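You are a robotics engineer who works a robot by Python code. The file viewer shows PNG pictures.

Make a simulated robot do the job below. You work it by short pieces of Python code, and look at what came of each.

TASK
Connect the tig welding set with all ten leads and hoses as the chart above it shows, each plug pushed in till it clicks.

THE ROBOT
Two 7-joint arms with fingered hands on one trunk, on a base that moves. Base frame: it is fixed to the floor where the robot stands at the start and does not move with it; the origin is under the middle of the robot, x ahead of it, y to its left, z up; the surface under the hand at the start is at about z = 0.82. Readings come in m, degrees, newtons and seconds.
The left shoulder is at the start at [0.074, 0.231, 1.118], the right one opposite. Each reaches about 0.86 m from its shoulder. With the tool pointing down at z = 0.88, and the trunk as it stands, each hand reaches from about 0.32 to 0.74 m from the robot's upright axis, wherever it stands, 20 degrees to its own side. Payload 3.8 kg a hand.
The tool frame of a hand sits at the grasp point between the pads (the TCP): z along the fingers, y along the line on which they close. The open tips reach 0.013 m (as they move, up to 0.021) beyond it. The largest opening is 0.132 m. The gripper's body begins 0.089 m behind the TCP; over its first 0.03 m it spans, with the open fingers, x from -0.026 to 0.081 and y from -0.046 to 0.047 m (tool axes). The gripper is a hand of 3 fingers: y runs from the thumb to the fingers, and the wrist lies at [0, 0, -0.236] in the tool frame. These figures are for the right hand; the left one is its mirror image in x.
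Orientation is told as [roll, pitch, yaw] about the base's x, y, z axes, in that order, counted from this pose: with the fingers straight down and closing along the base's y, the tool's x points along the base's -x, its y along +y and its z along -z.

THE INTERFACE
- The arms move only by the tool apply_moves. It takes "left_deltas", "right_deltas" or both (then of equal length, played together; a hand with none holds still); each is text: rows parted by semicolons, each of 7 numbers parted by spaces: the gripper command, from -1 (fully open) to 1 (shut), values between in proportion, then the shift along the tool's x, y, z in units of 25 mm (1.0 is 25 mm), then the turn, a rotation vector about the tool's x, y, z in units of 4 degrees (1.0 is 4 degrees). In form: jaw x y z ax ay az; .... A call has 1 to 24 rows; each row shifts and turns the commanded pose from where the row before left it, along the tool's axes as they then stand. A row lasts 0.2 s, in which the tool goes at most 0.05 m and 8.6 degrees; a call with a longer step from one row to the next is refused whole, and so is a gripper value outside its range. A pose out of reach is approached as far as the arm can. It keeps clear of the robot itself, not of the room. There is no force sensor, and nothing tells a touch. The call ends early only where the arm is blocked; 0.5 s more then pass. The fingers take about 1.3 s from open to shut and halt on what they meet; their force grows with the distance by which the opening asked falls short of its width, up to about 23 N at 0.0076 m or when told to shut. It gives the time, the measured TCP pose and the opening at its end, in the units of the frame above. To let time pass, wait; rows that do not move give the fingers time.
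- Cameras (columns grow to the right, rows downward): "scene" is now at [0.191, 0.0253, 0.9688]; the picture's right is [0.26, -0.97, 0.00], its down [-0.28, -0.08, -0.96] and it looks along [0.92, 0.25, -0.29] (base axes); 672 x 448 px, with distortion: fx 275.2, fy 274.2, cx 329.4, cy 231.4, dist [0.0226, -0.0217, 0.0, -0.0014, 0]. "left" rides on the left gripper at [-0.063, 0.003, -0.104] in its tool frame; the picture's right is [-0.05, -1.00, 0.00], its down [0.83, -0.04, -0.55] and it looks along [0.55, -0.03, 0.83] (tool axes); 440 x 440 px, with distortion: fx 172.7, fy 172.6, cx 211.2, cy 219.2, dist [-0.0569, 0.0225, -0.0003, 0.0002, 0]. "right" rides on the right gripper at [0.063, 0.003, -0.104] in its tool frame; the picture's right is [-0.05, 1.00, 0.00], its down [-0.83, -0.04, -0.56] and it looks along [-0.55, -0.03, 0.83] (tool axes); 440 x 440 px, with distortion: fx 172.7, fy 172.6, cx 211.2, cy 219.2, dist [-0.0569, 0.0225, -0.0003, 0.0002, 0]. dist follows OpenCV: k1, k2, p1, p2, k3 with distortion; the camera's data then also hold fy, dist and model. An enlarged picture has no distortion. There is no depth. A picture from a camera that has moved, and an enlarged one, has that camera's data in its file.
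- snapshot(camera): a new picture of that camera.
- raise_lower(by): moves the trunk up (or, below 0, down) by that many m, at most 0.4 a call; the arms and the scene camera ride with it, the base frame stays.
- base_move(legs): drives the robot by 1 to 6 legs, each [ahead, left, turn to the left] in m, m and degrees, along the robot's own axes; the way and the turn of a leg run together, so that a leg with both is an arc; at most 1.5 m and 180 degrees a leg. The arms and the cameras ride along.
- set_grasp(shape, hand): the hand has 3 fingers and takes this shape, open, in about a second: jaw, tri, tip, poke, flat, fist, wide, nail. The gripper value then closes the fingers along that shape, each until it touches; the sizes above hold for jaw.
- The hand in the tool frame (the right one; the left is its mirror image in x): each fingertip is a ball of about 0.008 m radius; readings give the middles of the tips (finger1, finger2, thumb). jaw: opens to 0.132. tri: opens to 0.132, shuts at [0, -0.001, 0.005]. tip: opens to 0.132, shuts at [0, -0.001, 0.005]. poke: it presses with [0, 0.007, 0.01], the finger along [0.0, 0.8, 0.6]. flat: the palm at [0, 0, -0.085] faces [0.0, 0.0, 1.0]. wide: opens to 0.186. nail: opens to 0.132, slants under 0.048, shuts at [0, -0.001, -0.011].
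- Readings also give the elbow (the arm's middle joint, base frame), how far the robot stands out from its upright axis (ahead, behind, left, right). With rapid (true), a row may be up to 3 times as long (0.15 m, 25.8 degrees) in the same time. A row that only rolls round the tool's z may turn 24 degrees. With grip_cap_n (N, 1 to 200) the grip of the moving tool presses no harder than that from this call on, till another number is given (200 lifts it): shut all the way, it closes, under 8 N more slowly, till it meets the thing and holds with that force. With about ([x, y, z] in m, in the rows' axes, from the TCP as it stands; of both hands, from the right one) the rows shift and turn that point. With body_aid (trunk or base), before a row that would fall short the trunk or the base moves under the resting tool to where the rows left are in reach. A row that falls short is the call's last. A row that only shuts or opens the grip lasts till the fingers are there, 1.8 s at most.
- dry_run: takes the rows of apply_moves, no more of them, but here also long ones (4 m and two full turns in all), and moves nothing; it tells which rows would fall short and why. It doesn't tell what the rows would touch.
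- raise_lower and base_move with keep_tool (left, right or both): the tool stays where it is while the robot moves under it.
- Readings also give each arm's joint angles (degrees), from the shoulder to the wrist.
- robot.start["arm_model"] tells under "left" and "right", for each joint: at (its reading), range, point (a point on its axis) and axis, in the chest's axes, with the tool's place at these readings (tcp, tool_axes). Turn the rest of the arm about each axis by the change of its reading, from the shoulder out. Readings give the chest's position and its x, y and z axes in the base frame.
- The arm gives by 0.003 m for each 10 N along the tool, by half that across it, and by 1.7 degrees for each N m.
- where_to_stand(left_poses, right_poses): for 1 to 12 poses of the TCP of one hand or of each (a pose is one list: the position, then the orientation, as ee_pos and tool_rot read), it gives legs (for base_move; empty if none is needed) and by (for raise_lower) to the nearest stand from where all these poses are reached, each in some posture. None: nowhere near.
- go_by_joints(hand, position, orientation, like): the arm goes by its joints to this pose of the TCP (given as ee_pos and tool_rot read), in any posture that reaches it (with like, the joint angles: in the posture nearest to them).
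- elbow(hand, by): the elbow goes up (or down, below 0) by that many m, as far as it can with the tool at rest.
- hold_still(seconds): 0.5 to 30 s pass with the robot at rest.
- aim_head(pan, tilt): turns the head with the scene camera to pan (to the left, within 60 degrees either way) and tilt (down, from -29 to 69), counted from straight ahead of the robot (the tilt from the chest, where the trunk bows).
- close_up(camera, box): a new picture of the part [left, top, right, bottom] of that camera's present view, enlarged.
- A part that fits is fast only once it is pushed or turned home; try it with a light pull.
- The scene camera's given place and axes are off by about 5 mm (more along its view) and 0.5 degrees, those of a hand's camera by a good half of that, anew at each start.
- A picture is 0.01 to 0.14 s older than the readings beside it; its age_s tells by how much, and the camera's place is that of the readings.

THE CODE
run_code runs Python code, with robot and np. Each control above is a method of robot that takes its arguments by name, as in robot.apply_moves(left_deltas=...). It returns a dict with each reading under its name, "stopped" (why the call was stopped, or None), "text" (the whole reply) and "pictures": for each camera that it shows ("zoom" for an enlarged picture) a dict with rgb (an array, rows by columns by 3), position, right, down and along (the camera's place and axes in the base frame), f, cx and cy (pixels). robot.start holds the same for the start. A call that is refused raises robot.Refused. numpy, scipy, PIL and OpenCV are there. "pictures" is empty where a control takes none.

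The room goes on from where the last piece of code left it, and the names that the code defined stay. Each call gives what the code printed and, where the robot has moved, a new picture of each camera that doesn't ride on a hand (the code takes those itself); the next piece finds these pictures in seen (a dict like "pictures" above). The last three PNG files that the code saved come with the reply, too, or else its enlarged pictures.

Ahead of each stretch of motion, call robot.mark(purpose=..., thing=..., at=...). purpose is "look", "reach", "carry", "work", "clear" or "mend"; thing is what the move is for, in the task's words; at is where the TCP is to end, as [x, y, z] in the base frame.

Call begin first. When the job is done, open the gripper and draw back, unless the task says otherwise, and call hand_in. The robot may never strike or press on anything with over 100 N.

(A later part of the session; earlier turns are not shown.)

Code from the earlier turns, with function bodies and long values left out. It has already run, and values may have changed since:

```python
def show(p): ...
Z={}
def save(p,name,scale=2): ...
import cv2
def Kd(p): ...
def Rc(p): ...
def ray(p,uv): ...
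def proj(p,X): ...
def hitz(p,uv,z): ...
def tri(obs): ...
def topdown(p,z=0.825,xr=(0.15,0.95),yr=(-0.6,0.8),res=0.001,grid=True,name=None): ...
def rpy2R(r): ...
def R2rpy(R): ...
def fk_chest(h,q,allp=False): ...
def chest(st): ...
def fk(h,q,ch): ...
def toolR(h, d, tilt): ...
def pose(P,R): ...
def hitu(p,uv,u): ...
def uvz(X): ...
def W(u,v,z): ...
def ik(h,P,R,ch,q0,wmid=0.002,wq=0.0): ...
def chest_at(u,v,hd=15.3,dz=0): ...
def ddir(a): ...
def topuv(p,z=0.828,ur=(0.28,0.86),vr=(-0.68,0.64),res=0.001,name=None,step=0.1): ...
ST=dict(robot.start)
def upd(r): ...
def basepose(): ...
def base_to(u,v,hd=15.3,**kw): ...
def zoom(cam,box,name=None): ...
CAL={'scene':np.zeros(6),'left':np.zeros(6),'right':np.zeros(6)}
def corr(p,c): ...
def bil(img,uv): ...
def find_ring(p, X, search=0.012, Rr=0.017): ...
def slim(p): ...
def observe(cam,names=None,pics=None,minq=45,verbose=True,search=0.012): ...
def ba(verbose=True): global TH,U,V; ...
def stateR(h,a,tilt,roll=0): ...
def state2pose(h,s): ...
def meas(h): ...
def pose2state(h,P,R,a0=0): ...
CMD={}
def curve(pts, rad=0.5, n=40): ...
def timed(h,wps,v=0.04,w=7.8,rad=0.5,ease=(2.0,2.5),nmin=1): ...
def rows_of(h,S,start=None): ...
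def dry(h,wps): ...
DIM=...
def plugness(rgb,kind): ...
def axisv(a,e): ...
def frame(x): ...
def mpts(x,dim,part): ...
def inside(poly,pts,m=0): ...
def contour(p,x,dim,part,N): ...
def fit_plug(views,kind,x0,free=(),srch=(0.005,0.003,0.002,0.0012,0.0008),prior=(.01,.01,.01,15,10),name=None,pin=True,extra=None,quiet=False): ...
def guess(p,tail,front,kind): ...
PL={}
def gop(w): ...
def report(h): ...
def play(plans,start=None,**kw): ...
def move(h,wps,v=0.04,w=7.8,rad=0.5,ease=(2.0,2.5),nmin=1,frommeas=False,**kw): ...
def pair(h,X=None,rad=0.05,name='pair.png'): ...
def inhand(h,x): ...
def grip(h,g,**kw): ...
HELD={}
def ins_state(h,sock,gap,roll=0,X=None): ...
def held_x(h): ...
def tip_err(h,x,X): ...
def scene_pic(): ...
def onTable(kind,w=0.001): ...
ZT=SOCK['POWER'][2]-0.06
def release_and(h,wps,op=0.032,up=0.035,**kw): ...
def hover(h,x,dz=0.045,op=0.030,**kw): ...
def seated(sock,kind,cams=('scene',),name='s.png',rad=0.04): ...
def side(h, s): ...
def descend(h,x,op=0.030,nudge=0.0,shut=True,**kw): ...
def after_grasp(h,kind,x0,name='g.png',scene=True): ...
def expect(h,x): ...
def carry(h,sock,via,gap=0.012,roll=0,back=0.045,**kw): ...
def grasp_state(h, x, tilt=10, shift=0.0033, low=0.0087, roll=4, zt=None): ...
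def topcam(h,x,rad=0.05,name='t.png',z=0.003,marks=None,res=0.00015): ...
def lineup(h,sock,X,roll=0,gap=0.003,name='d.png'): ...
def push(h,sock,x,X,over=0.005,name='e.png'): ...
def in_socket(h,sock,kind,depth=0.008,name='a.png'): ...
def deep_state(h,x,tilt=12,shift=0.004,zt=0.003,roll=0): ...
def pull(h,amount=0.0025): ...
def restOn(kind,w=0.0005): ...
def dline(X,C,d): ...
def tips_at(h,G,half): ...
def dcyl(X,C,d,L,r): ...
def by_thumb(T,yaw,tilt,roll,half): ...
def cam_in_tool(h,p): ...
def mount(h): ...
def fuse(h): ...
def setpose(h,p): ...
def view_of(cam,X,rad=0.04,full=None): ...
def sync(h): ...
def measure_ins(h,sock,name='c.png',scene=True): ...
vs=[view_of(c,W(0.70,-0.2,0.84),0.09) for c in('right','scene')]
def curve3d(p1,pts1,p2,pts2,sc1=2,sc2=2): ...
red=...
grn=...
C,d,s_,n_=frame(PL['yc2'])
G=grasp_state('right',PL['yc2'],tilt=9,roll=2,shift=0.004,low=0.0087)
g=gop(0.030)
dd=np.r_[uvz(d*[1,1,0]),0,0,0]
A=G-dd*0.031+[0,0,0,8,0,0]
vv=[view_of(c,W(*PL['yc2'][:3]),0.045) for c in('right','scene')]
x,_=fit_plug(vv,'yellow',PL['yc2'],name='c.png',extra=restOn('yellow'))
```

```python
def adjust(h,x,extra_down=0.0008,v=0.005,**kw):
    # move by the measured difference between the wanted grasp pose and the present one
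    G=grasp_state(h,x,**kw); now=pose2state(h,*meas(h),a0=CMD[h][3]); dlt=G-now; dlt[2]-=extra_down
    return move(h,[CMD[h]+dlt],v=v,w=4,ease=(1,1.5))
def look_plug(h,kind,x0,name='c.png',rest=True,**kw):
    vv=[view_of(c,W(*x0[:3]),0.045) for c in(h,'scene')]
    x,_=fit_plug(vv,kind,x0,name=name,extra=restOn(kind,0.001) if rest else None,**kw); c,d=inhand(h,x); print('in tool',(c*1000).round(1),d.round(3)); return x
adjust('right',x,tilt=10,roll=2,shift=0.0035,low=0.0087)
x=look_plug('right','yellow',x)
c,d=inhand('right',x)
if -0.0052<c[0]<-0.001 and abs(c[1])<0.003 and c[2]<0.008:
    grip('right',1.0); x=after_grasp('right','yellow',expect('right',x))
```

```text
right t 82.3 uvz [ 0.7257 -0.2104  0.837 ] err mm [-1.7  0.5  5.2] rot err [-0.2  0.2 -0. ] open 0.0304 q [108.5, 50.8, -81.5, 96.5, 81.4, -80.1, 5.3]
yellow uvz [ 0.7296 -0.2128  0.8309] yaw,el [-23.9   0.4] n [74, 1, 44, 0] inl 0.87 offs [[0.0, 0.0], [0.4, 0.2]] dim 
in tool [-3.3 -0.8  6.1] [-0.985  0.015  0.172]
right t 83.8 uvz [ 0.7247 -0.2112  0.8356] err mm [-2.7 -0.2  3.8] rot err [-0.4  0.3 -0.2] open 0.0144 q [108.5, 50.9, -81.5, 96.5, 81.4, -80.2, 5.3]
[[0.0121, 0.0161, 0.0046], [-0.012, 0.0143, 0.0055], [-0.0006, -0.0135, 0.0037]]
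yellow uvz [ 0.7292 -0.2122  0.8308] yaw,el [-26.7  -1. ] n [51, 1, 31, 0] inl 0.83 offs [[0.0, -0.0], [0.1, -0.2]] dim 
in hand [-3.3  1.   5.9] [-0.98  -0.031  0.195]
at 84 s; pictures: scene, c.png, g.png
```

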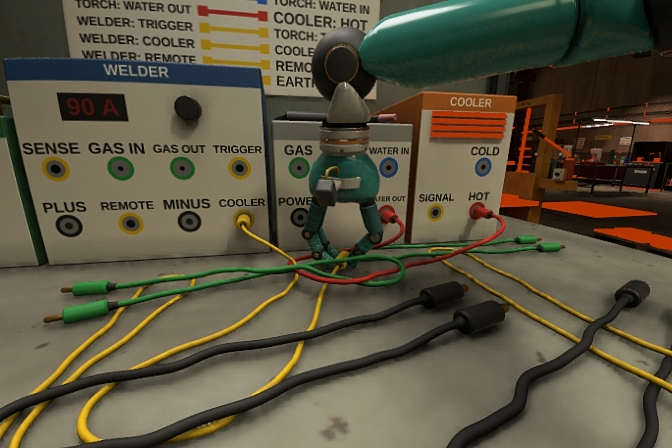

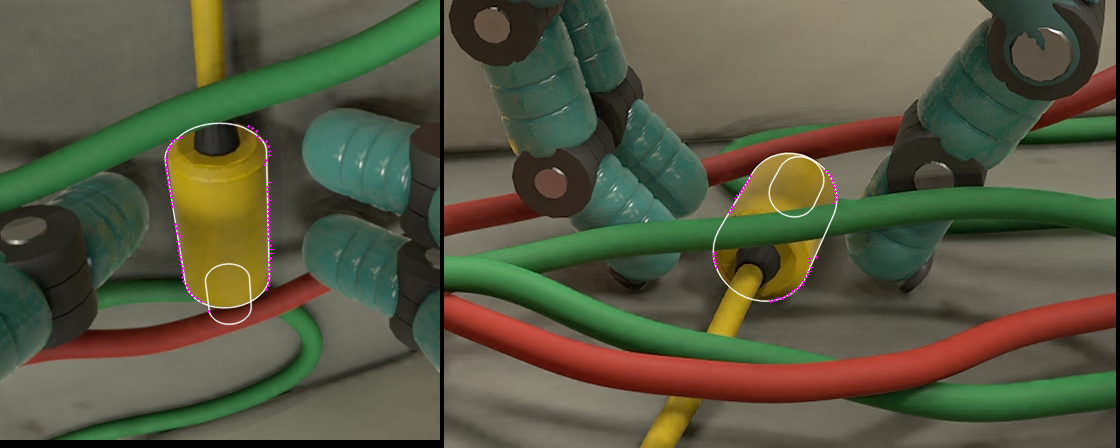

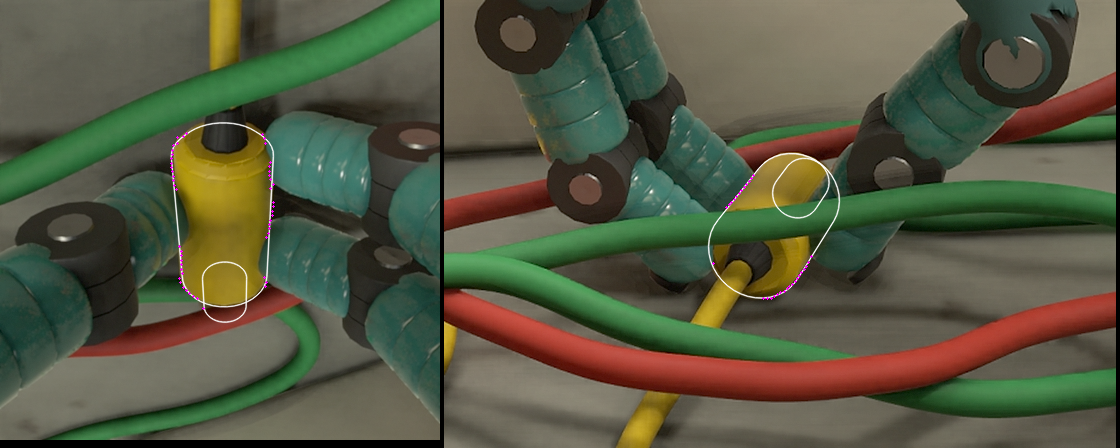

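```python
robot.mark(purpose="carry",thing="yellow plug to COOLER: SIGNAL",at=W(*ins_state('right','SIGNAL',0)[:3]).tolist())
c=CMD['right']+[-0.0015,0,0.0023,0,0,0]; CMD['right']=c.copy()
def carry(h,sock,via,gap=0.010,roll=0,back=0.035,**kw):
    I=ins_state(h,sock,gap,roll); pre=I+[-back,0,0.004,0,0,0]
    return move(h,via+[pre,I],**kw)
r=carry('right','SIGNAL',[c-dd*0.03+[0,0,0.004,0,0,0],c-dd*0.034+[0,-0.01,0.06,0,0,0],[0.70,-0.33,0.905,-10,10,0]],v=0.025,rad=0.4)
print(ST['right_fingertips'])
x,X=measure_ins('right','SIGNAL')
```

```text
right t 87.3 uvz [ 0.7649 -0.4078  0.8882] err mm [-0.9 -2.1  2.2] rot err [-0.3  0.5 -0.6] open 0.0144 q [107.1, 75.4, -79.1, 91.6, 91.4, -76.8, -50.7]
[[0.0121, 0.0161, 0.0046], [-0.012, 0.0143, 0.0055], [0.0002, -0.0127, 0.0033]]
yellow uvz [ 0.7686 -0.4064  0.8824] yaw,el [-0.8  0.7] n [49, 17, 49, 0] inl 0.82 offs [[-0.0, -0.0], [-0.3, -0.3]] dim 
ring (np.float64(16.65), 34) vs model [ 0.1 -0.2 -0.2] | tip-socket mm [-11.6  -2.1   2.1] in hand [-3.2  1.2  6.2] [-0.984 -0.034  0.173]
at 87 s; pictures: scene, c.png
```

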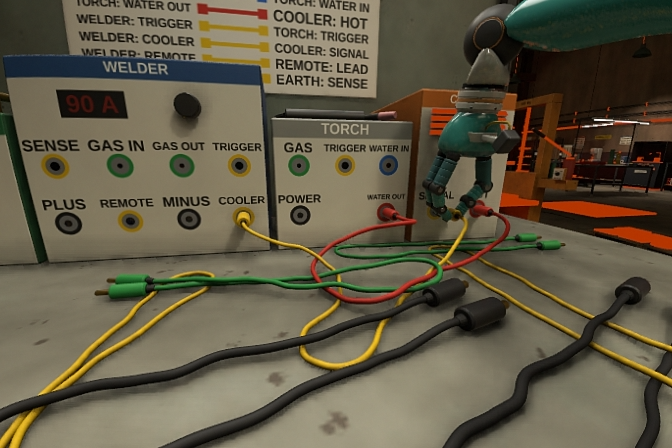

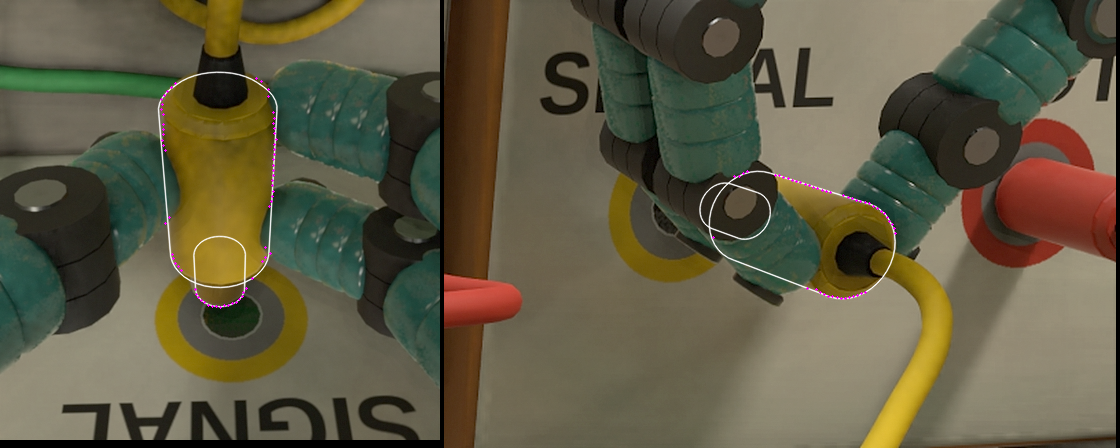

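```python
def lineup(h,sock,X,roll=0,gap=0.003,name='d.png'):
    now=pose2state(h,*meas(h),a0=0); I=ins_state(h,sock,gap,roll,X=X)
    move(h,[CMD[h]+(I-now)],v=0.006,w=3,ease=(1,1.5))
    return measure_ins(h,sock,name=name)
def plug_in(h,sock,x,X,roll=0,over=0.0055,do_pull=True,tol=0.0022):
    Lp=DIM[HELD[h][0]][2]
    x,X=lineup(h,sock,X,roll); e=tip_err(h,x,X)
    if np.abs(e[1:]).max()>tol or abs(x[3])>3 or abs(x[4])>3: print('NOT IN LINE'); return x,X,False
    x,X=push(h,sock,x,X,over=over); e=tip_err(h,x,X)
    if e[0]<Lp-0.0016 or ST[h+'_opening']<2*DIM[HELD[h][0]][1]-0.0095: print('NOT HOME'); return x,X,False
    if do_pull:
        pull(h,0.003); x,X=measure_ins(h,sock,name='f.png')
    return x,X,True
x,X,ok=plug_in('right','SIGNAL',x,X); print(ok)
```

```text
right t 88.1 uvz [ 0.7735 -0.4045  0.8855] err mm [-0.9 -0.4  1.2] rot err [-0.5  0.3 -0.5] open 0.0144 q [106.9, 73.5, -78.9, 88.6, 91.8, -77.0, -53.0]
yellow uvz [ 0.7771 -0.4029  0.8797] yaw,el [-1.3  1.7] n [46, 17, 38, 0] inl 0.86 offs [[0.0, -0.0], [0.3, -0.3]] dim 
ring (np.float64(16.75), 49) vs model [-0.2  0.2  0.9] | tip-socket mm [-2.8  0.7 -1.3] in hand [-3.1  1.3  6.6] [-0.987 -0.058  0.149]
right t 89.8 uvz [ 0.7873 -0.4056  0.8871] err mm [-6.1 -0.9  1.5] rot err [-0.1  0.8 -0.4] open 0.0145 q [107.1, 71.1, -78.4, 83.5, 92.7, -78.0, -56.1]
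[[0.0121, 0.0161, 0.0046], [-0.012, 0.0143, 0.0055], [0.0002, -0.0127, 0.0033]]
yellow uvz [ 0.7904 -0.4036  0.8814] yaw,el [-0.9 -0.3] n [54, 0, 32, 1] inl 0.84 offs [[0.0, 0.0], [0.7, -0.1]] dim 
ring None vs model [0. 0. 0.] | tip-socket mm [10.3  0.5  0.3] in hand [-2.5  1.5  6.5] [-0.983 -0.056  0.174]
right t 90.8 uvz [ 0.7858 -0.4054  0.888 ] err mm [ 1.8 -0.6  2.4] rot err [-0.  -0.2 -0.5] open 0.0145 q [106.8, 72.2, -78.1, 85.5, 92.0, -77.2, -54.9]
hand came back mm 1.2
yellow uvz [ 0.7906 -0.4037  0.8816] yaw,el [-0.8 -0.1] n [51, 0, 35, 1] inl 0.84 offs [[0.0, 0.0], [0.5, -0.2]] dim 
ring None vs model [0. 0. 0.] | tip-socket mm [10.4  0.4  0.6] in hand [-3.3  1.5  6.8] [-0.981 -0.051  0.186]
True
at 91 s; pictures: scene, d.png, e.png, f.png
```

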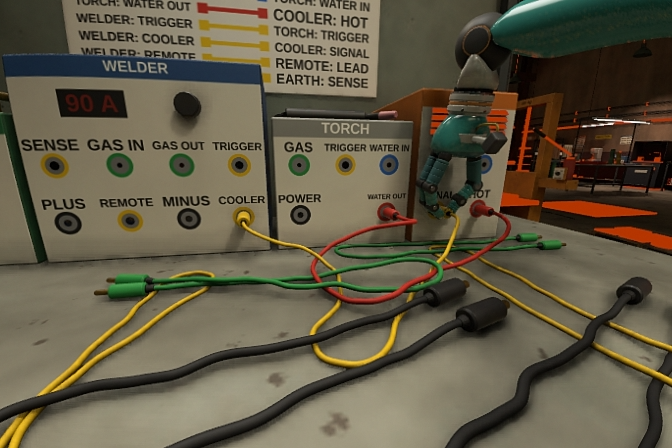

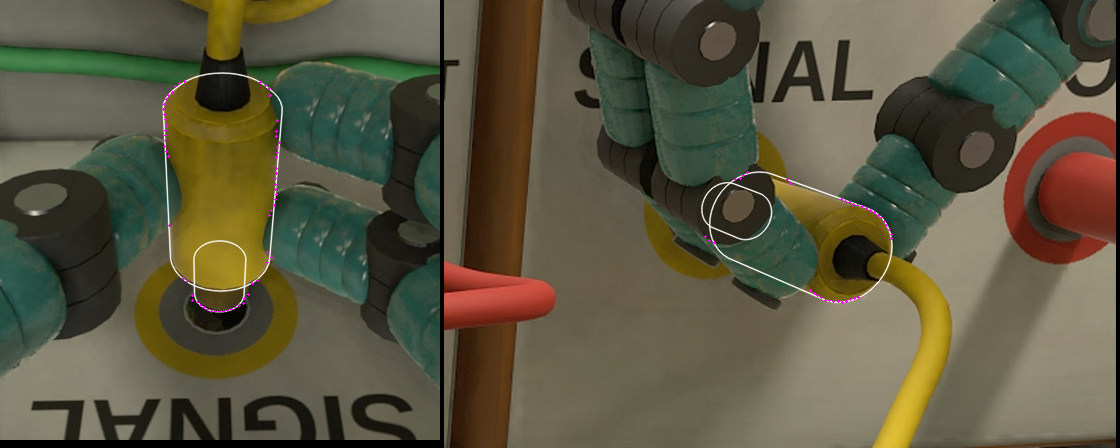

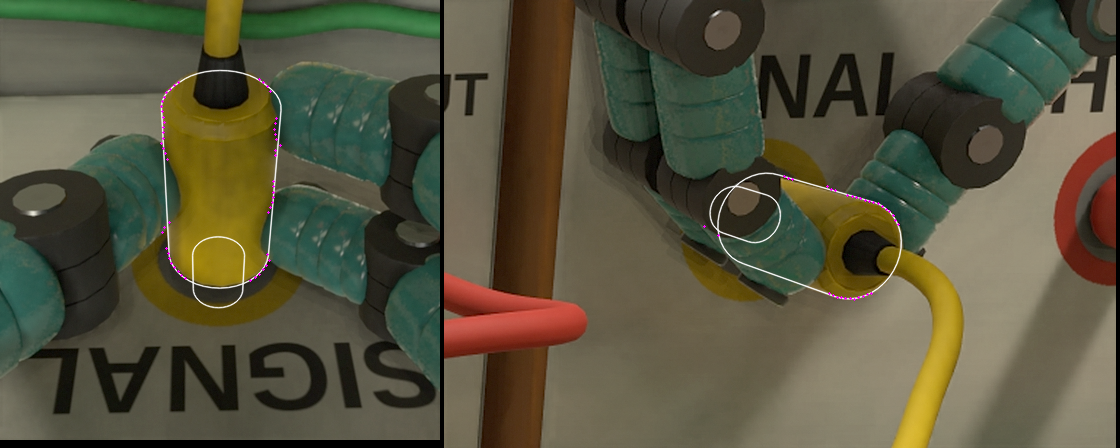

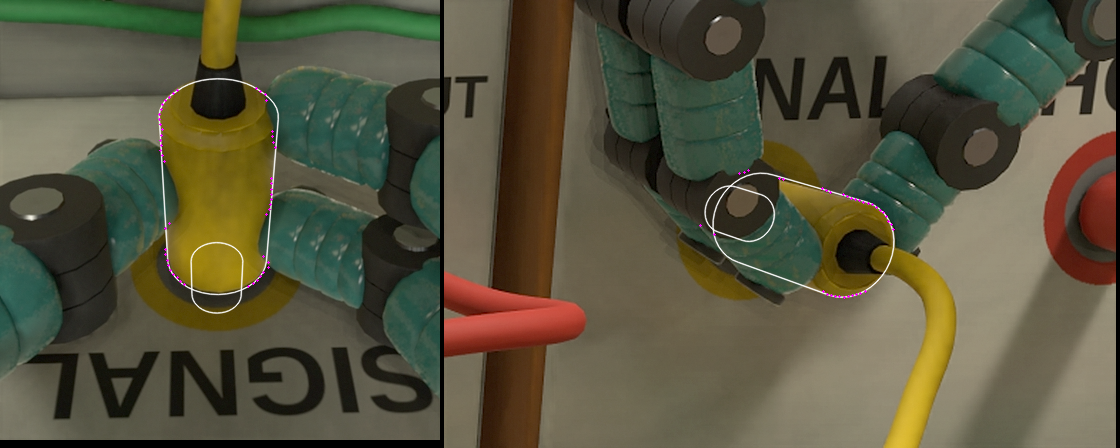

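```python
s=scene_pic()
a=zoom('scene',[380,245,530,345]); save(np.clip(255*(a['rgb']/255.)**0.7,0,255).astype(np.uint8),'b.png',1.6); Z['bk']=corr(a,CAL['scene'])
topuv(s,ur=(0.4,0.82),vr=(-0.65,0.25),res=0.0006,name='t.png',z=ZT+0.006)
g1=guess(s,(432,295),(460,289),'black'); g2=guess(s,(465,319),(498,311),'black'); print(g1,g2)
PL['b2'],dm=fit_plug([view_of('scene',W(*g2[:3]),0.05)],'black',g2,name='a.png',extra=restOn('black'),free=(0,1),prior=(.01,.01,.01,15,2))
```

```text
[  0.6015  -0.2958   0.8329 -79.4405   0.    ] [  0.555   -0.3014   0.8329 -80.9588   0.    ]
black uvz [ 0.5557 -0.3013  0.8336] yaw,el [-75.4   2. ] n [56, 14] inl 0.96 offs [[0.0, -0.3]] dim [43.4 10.6 13.   4.5]
at 91 s; pictures: b.png, t.png, a.png
```

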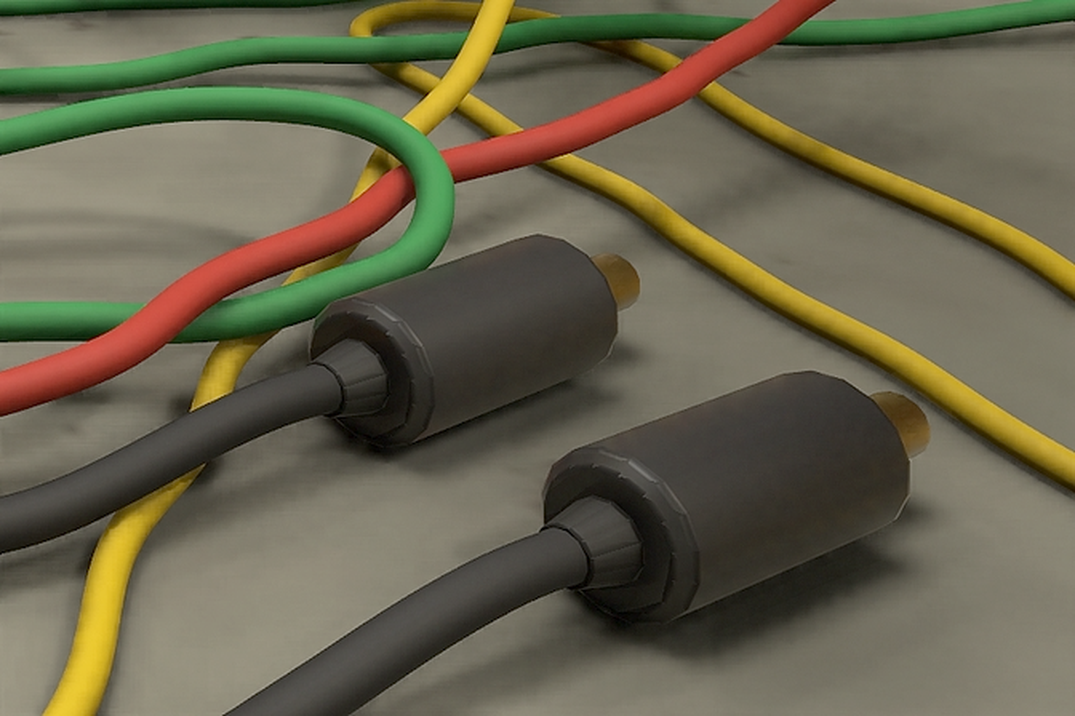

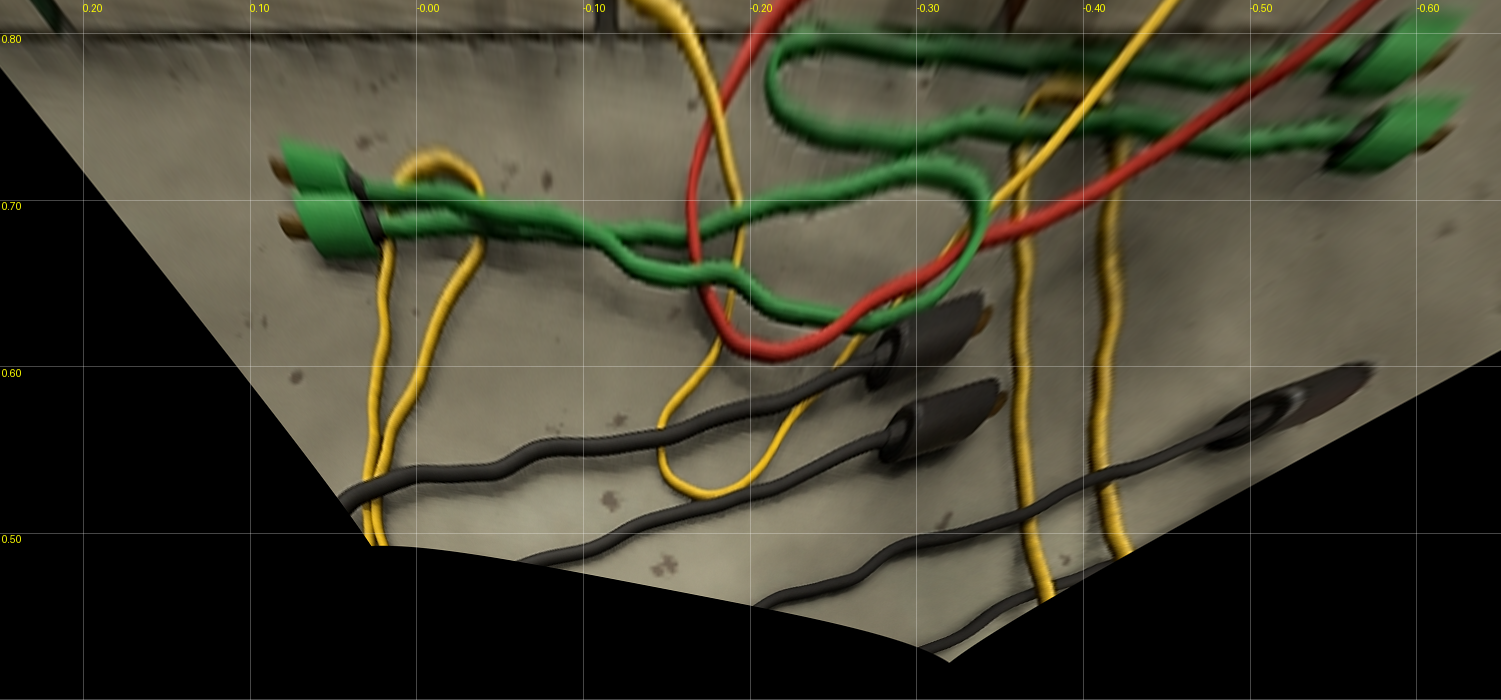

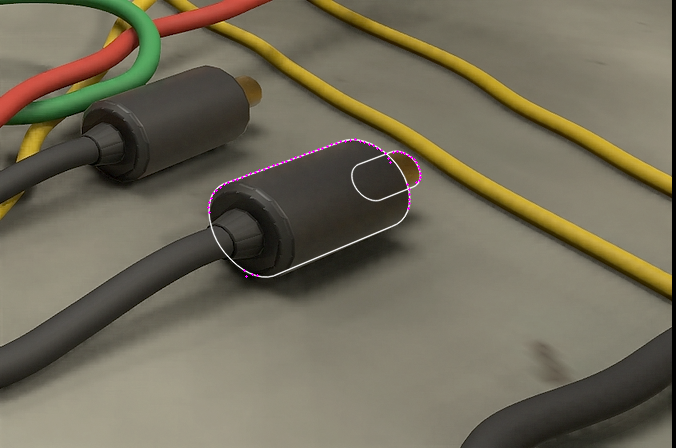

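```python
DIM['black']=[0.043,0.0106,0.013,0.0045]
g1[3]=-76; PL['b1'],_=fit_plug([view_of('scene',W(*g1[:3]),0.05)],'black',g1,extra=restOn('black'),prior=(.01,.01,.01,15,2))
H=hover('right',PL['b1'],dz=0.05,op=0.028)
robot.mark(purpose="reach",thing="black lead plug",at=W(*grasp_state('right',PL['b1'])[:3]).tolist())
r=release_and('right',[H],rad=0.8,up=0.04)
vs=[view_of(c,W(*(PL['b1'][:3]+PL['b2'][:3])/2),0.065) for c in('right','scene')]
PL['b1'],dm=fit_plug(vs,'black',PL['b1'],name='a.png',free=(0,1,2,3))
PL['b2'],dm=fit_plug(vs,'black',PL['b2'],name='b.png',free=(0,1,2,3))
topcam('right',PL['b1'],z=0.008,rad=0.06,res=0.00018,marks=(grasp_state('right',PL['b1']),0.026))
seated('SIGNAL','yellow',name=None)
```

```text
black uvz [ 0.6021 -0.2944  0.8323] yaw,el [-73.3   2. ] n [38, 13] inl 0.88 offs [[-0.0, -0.7]] dim 
right t 94.8 uvz [ 0.6013 -0.2901  0.8908] err mm [0.7 0.4 4. ] rot err [-0.3  0.2 -0.7] open 0.0281 q [111.6, 68.5, -78.9, 125.6, 89.1, -90.7, 65.3]
black uvz [ 0.6031 -0.295   0.8324] yaw,el [-68.1  -1.2] n [20, 24, 41, 16] inl 0.95 offs [[0.0, 0.0], [0.2, 0.1]] dim [45.9 10.9 16.6  4.3]
black uvz [ 0.5575 -0.3023  0.8323] yaw,el [-78.9   5.9] n [3, 6, 31, 17] inl 0.98 offs [[0.0, -0.0], [0.3, -0.2]] dim [42.  10.7 12.   4.2]
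SIGNAL gap mm 0.4 ring None
at 95 s; pictures: scene, a.png, b.png, t.png
```

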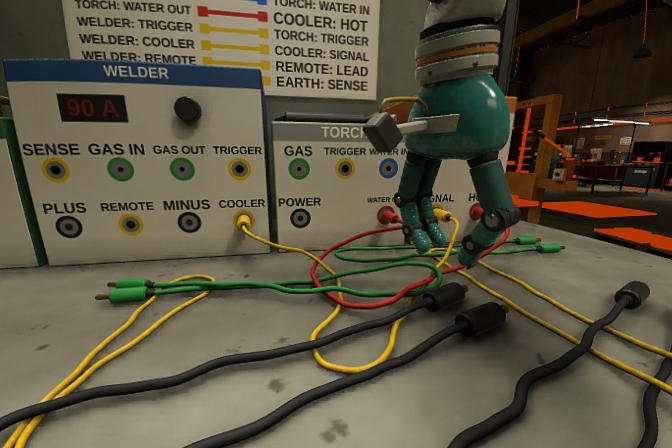

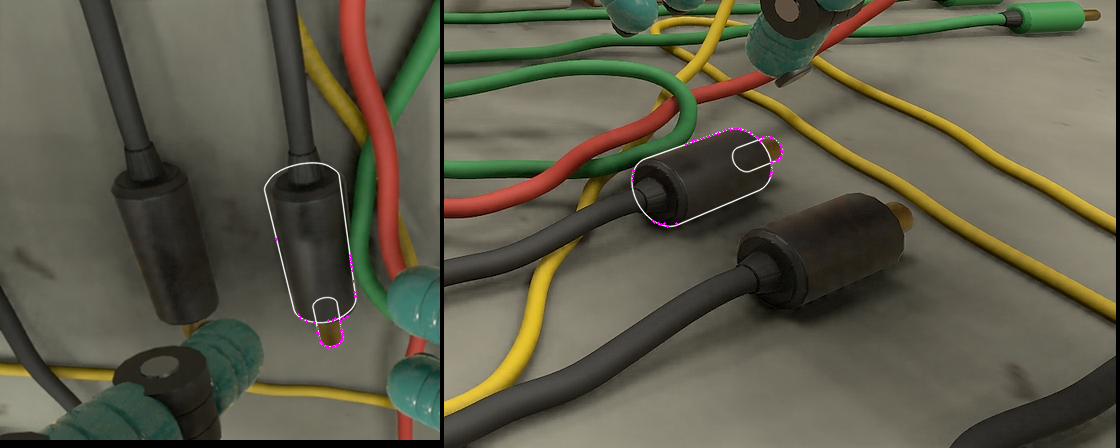

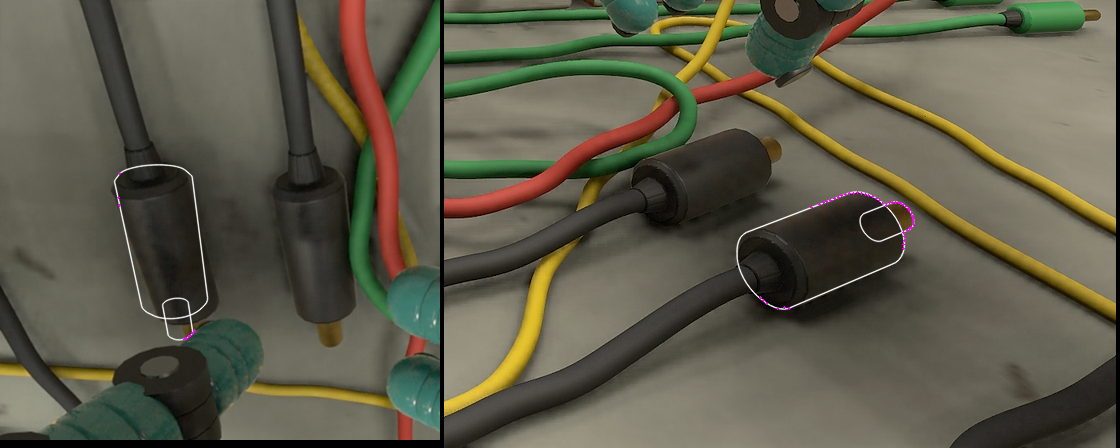

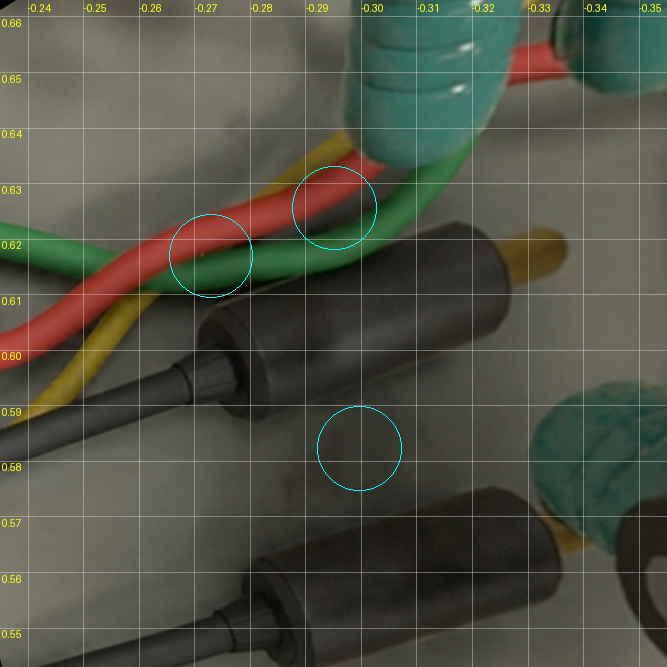

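```python
im=vs[0]['rgb'].astype(float)
for n,(x_,y_) in dict(body=(160,250),bodyedge=(130,240),table=(60,250),shadow=(240,240),sh2=(215,230),body1=(310,240),finger=(230,350)).items(): print(n,im[y_-2:y_+3,x_-2:x_+3].mean((0,1)))
im=vs[1]['rgb'].astype(float)
for n,(x_,y_) in dict(body=(390,240),low=(390,275),shadow=(400,295),table=(400,360)).items(): print(n,im[y_-2:y_+3,x_-2:x_+3].mean((0,1)))
_pl=plugness
def plugness(rgb,kind):
    if kind!='black': return _pl(rgb,kind)
    f=cv2.GaussianBlur(rgb.astype(np.float32),(0,0),1.0); R,G,B=f[...,0],f[...,1],f[...,2]; s=R+G+B+12
    return np.clip(-np.log(s/200)*0.7,-0.6,0.9)+np.clip(1-np.abs((G-B)/s)/0.07,-0.2,1)*0.45-np.clip((np.abs(G-R)/s-0.04)/0.08,0,1)
save(np.concatenate([np.clip((plugness(v['rgb'],'black')[:440]+0.5)*130,0,255).astype(np.uint8) for v in vs],1),'p.png',1)
DIM['black']=[0.043,0.0107,0.014,0.0043]
PL['b1'],dm=fit_plug(vs,'black',[0.6025,-0.295,0.832,-74,0],name='a.png',free=(0,1,2,3),extra=restOn('black'))
PL['b2'],dm=fit_plug(vs,'black',[0.556,-0.302,0.832,-74,0],name='b.png',free=(0,1,2,3),extra=restOn('black'))
```

```text
body [13.84 12.88 10.52]
bodyedge [32.72 28.6  21.24]
table [64.6  64.12 51.8 ]
shadow [30.44 30.56 24.44]
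sh2 [29.32 28.4  23.08]
body1 [26.2  26.12 22.84]
finger [29.2  49.12 37.56]
body [16.52 13.28 10.28]
low [16.64 14.24  9.16]
shadow [9.   8.44 5.96]
table [61.6  59.   47.56]
black uvz [ 0.6043 -0.2955  0.8319] yaw,el [-69.6  -0.9] n [65, 24, 62, 17] inl 0.9 offs [[0.0, 0.0], [-0.1, -0.1]] dim [46.4 10.5 15.7  4.3]
black uvz [ 0.5591 -0.3036  0.832 ] yaw,el [-72.8   1. ] n [64, 8, 36, 0] inl 0.89 offs [[0.0, -0.0], [0.4, 0.2]] dim [45.8 10.5  7.3  3.3]
at 95 s; pictures: p.png, a.png, b.png
```

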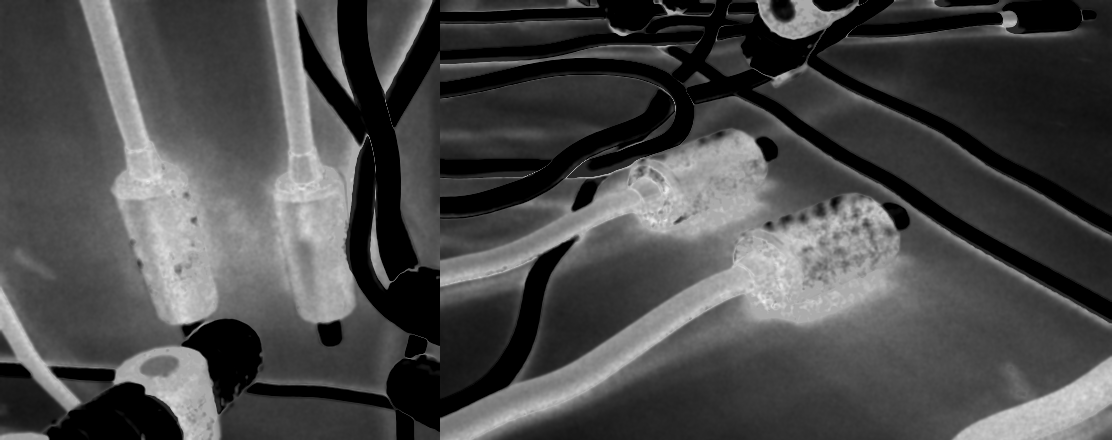

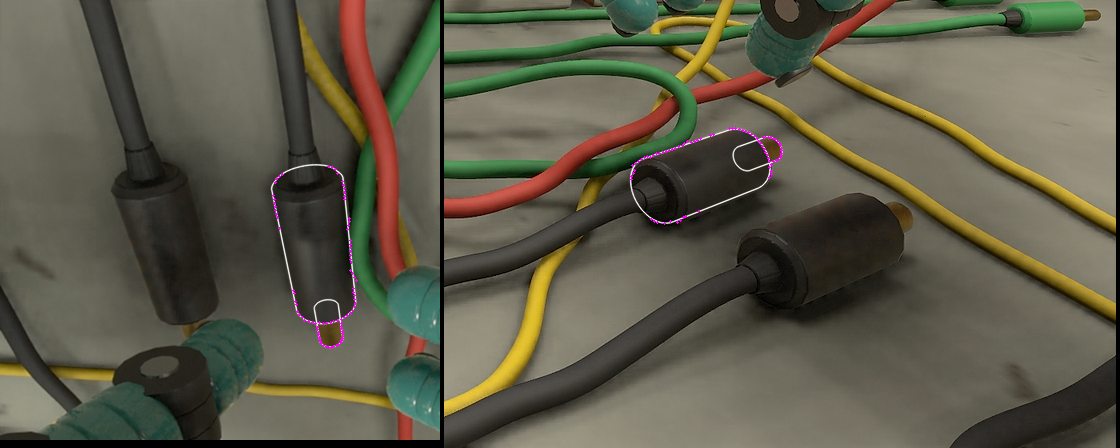

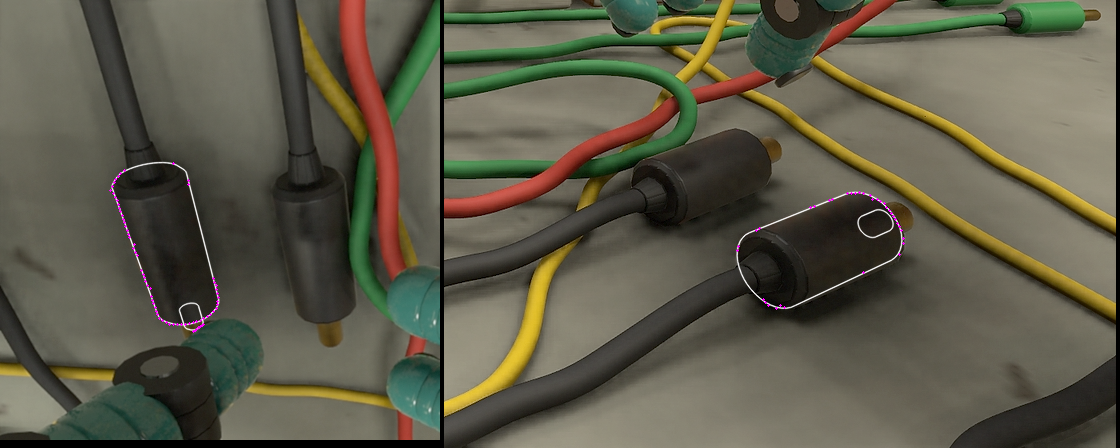

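```python
def plugness(rgb,kind):
    if kind!='black': return _pl(rgb,kind)
    f=cv2.GaussianBlur(rgb.astype(np.float32),(0,0),1.0); R,G,B=f[...,0],f[...,1],f[...,2]; s=R+G+B+12
    return np.clip(-np.log(s/200)*0.7,-0.6,1.1)+np.clip(1-np.abs((G-B)/s)/0.07,-0.2,1)*0.3-np.clip((np.abs(G-R)/s-0.075)/0.08,0,1)
DIM['black']=[0.046,0.0105,0.016,0.00425]
kz=corr(zoom('scene',[150,70,262,145]),CAL['scene']); save(kz,'k.png',1)
PL['b2'],dm=fit_plug(vs,'black',PL['b2'],extra=restOn('black'))
def halfsync(h,f=0.6):
    fuse(h); CMD[h]=CMD[h]+f*(pose2state(h,*meas(h),a0=CMD[h][3])-CMD[h])
def go_down(h,x,op,via=None,v=0.02,**kw):
    halfsync(h); G=grasp_state(h,x,**kw); g=gop(op)
    return move(h,(via or [])+[list(G+[0,0,0.028,0,0,0])+[g],list(G)+[g]],v=v,ease=(1.5,3))
def take(h,kind,x,tolx=0.0015,**kw):
    x=look_plug(h,kind,x); G=grasp_state(h,x,**kw); now=pose2state(h,*meas(h),a0=CMD[h][3]); dlt=G-now
    loc=meas(h)[1].T@W(*dlt[:3]); print('to go (tool mm)',(loc*1000).round(1),dlt[3:].round(1))
    if np.abs(loc).max()>0.006 or abs(dlt[3])>14: print('LOOK FIRST'); return x,False
    rows=[]
    if abs(loc[0])>tolx or abs(loc[1])>0.0018 or dlt[2]<-0.0012 or abs(dlt[3])>4:
        dlt[2]=min(dlt[2],0.0005)-0.0003; rows=list(timed(h,[CMD[h]+dlt],v=0.004,w=4,ease=(1,1)))
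    last=rows[-1][:6] if rows else CMD[h]
    play({h:np.array(rows+[np.r_[last,1.0]])})
    return after_grasp(h,kind,expect(h,x)),True
kw=dict(tilt=12,roll=7,shift=0.005,low=0.0085)
go_down('right',PL['b2'],0.028,**kw)
x,ok=take('right','black',PL['b2'],tolx=0.0025,**kw)
```

```text
black uvz [ 0.5591 -0.304   0.8316] yaw,el [-73.1  -0.3] n [80, 6, 49, 17] inl 0.92 offs [[-0.0, 0.0], [0.2, -0.2]] dim 
right t 96.5 uvz [ 0.5535 -0.2984  0.8378] err mm [-3.3 -0.   1.7] rot err [0.1 0.4 0. ] open 0.0283 q [107.8, 69.8, -84.1, 138.1, 78.0, -87.6, 76.6]
black uvz [ 0.5585 -0.3039  0.8322] yaw,el [-72.7  -1. ] n [63, 15, 58, 16] inl 0.93 offs [[-0.0, 0.0], [0.0, -0.0]] dim 
in tool [-5.   2.   7.5] [-0.975  0.005  0.224]
to go (tool mm) [0.  1.9 2. ] [0.4 0.2 0.4]
right t 98.2 uvz [ 0.5574 -0.2977  0.8359] err mm [-1.4  0.4  1.8] rot err [-0.2  0.2  0.4] open 0.0196 q [107.6, 69.6, -84.3, 138.1, 77.1, -87.7, 76.3]
[[0.012, 0.0152, 0.0043], [-0.0113, 0.0149, 0.0037], [0.0, -0.0185, 0.0025]]
black uvz [ 0.5584 -0.3036  0.8319] yaw,el [-72.5  -0.8] n [63, 15, 47, 7] inl 0.86 offs [[-0.0, -0.0], [0.5, -0.0]] dim 
in hand [-4.4 -1.   5.4] [-0.974 -0.004  0.227]
at 98 s; pictures: scene, k.png, c.png, g.png
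```

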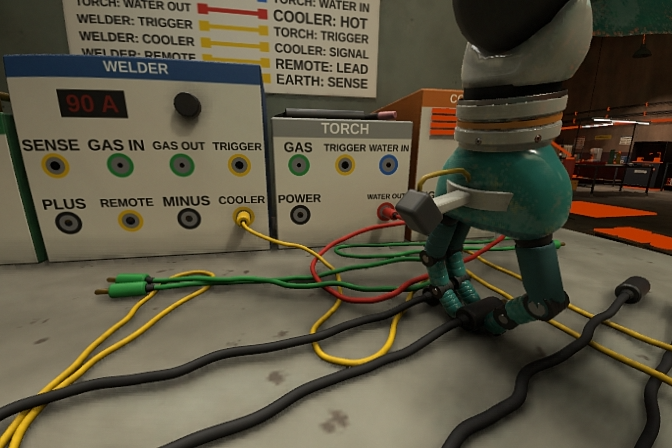

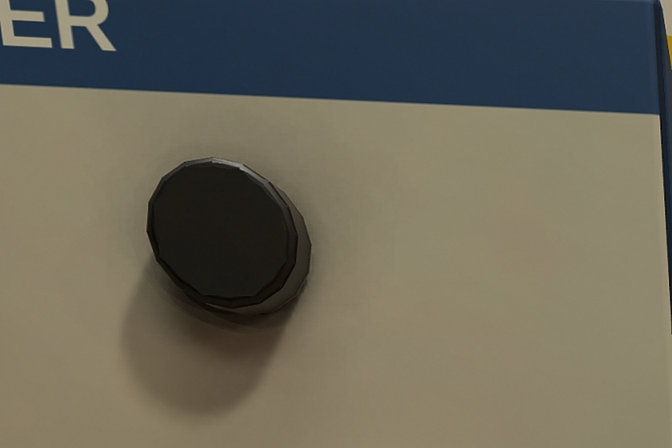

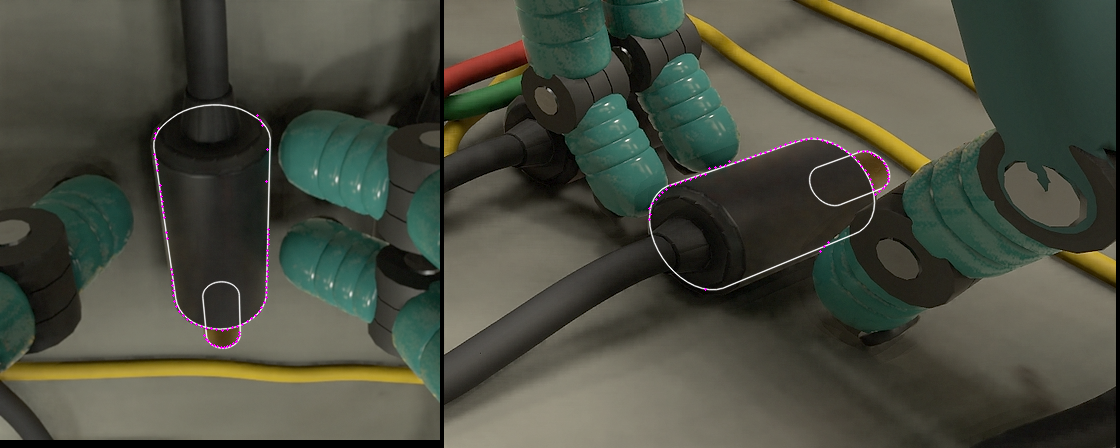

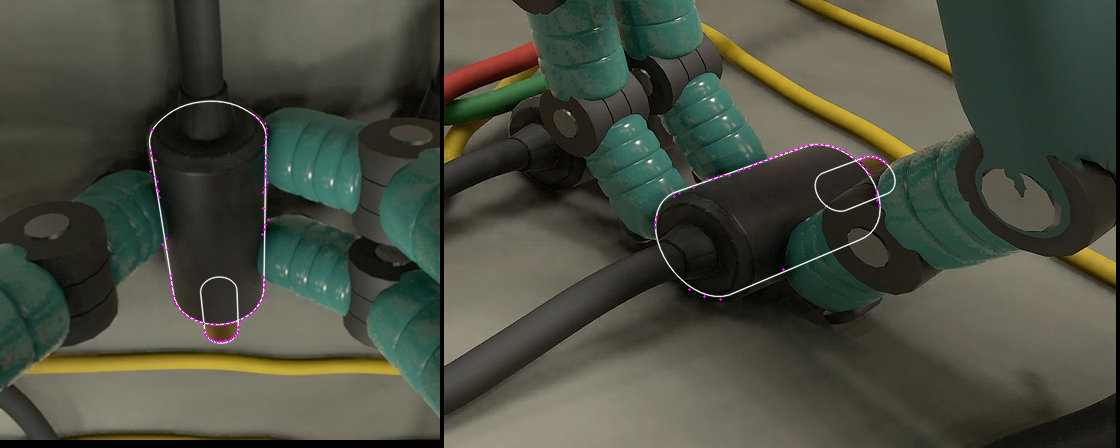

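```python
print(uvz(tri([(kz,(218,229)),(corr(Z['m'],CAL['scene']),(386,100))])[0]))
robot.mark(purpose="carry",thing="black plug to WELDER: MINUS",at=W(*ins_state('right','MINUS',0)[:3]).tolist())
halfsync('right'); c=CMD['right'].copy()
r=carry('right','MINUS',[c+[0,0.005,0.07,0,0,-5],[0.66,-0.06,0.935,-20,13,0]],v=0.035,rad=0.6)
print(ST['right_fingertips'])
x,X=measure_ins('right','MINUS')
```

```text
[ 0.7875 -0.0096  1.0406]
right t 101.9 uvz [0.754  0.01   0.8826] err mm [-0.1 -2.  -2.6] rot err [ 0.2 -0.1 -0.2] open 0.0177 q [120.1, 15.1, -79.1, 58.6, 83.4, -82.8, -20.9]
[[0.012, 0.0152, 0.0043], [-0.0117, 0.0154, 0.0058], [0.0004, -0.0182, 0.0045]]
black uvz [0.7595 0.0093 0.878 ] yaw,el [ 0.7 -0.4] n [69, 15, 46, 0] inl 0.81 offs [[-0.0, -0.0], [-0.2, 0.2]] dim 
ring (np.float64(16.72), 59) vs model [-0.1 -0.6 -0.6] | tip-socket mm [-10.   -0.7  -2.5] in hand [-3.8 -0.8  5.8] [-0.972  0.013  0.234]
at 102 s; pictures: scene, c.png
```

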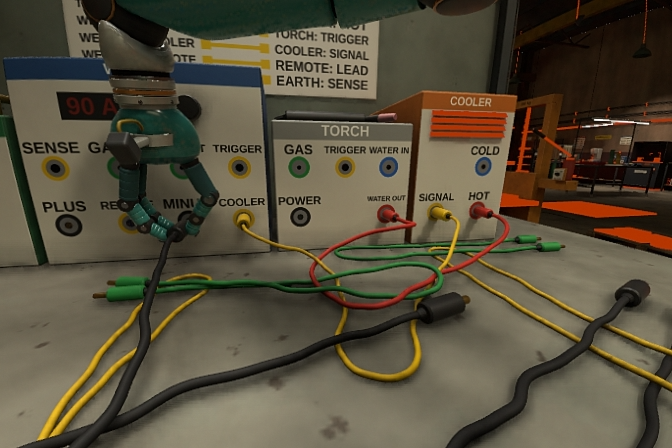

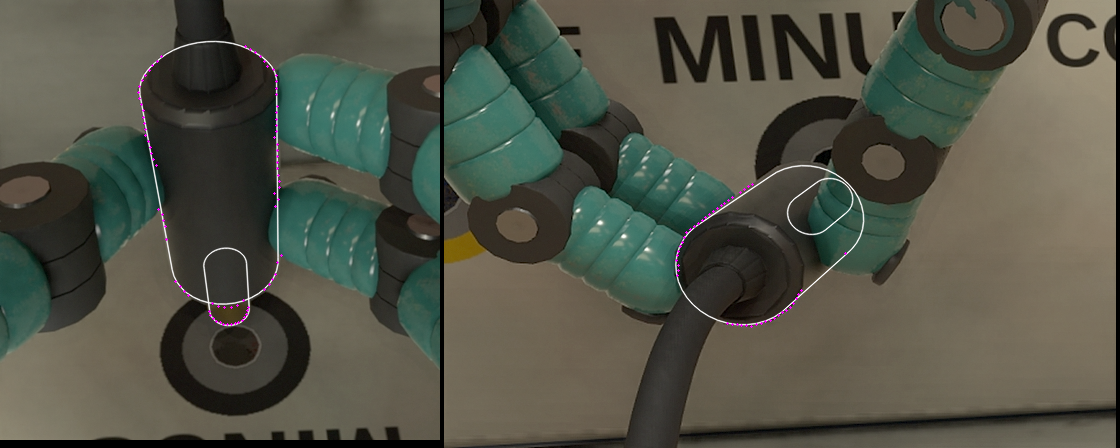

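```python
x,X,ok=plug_in('right','MINUS',x,X); print(ok)
```

```text
right t 102.8 uvz [0.7615 0.0122 0.8869] err mm [ 0.4 -1.1 -0.5] rot err [ 0.3  0.4 -0.1] open 0.018 q [120.6, 13.6, -78.8, 55.1, 83.6, -83.0, -22.3]
black uvz [0.7665 0.0124 0.8819] yaw,el [-0.1  0.3] n [63, 15, 46, 0] inl 0.75 offs [[-0.0, -0.0], [-0.1, -0.0]] dim 
ring (np.float64(16.78), 52) vs model [-0.4 -0.4  0.1] | tip-socket mm [-2.8  1.6  1.1] in hand [-4.  -0.5  6. ] [-0.975  0.008  0.223]
right t 104.7 uvz [0.7807 0.0112 0.8851] err mm [-4.7 -0.4 -1.2] rot err [ 0.2  0.4 -0. ] open 0.0185 q [120.7, 10.7, -78.4, 46.5, 83.6, -82.5, -28.1]
[[0.012, 0.0152, 0.0043], [-0.0113, 0.0151, 0.0039], [0.0006, -0.0168, 0.0034]]
black uvz [0.7858 0.0105 0.8811] yaw,el [-0.6  1.8] n [66, 0, 32, 0] inl 0.73 offs [[-0.0, 0.0], [-1.1, 0.1]] dim 
ring (np.float64(16.6), 41) vs model [ 0.1 -1.3  0.4] | tip-socket mm [16.   0.3  1.2] in hand [-3.6 -0.6  5.5] [-0.981 -0.001  0.196]
right t 105.5 uvz [0.7795 0.011  0.8851] err mm [ 1.4 -0.6 -1.2] rot err [ 0.2 -0.1 -0.1] open 0.0184 q [120.6, 11.5, -78.4, 48.6, 83.1, -82.4, -26.7]
hand came back mm 1.6
black uvz [0.7844 0.0103 0.8813] yaw,el [0.  0.7] n [60, 0, 42, 0] inl 0.94 offs [[-0.0, -0.0], [-0.5, -0.3]] dim 
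ring (np.float64(16.85), 41) vs model [-0.2 -1.  -1. ] | tip-socket mm [15.   0.3  1.8] in hand [-3.8 -0.5  5.2] [-0.974  0.011  0.225]
True
at 106 s; pictures: scene, d.png, e.png, f.png
```

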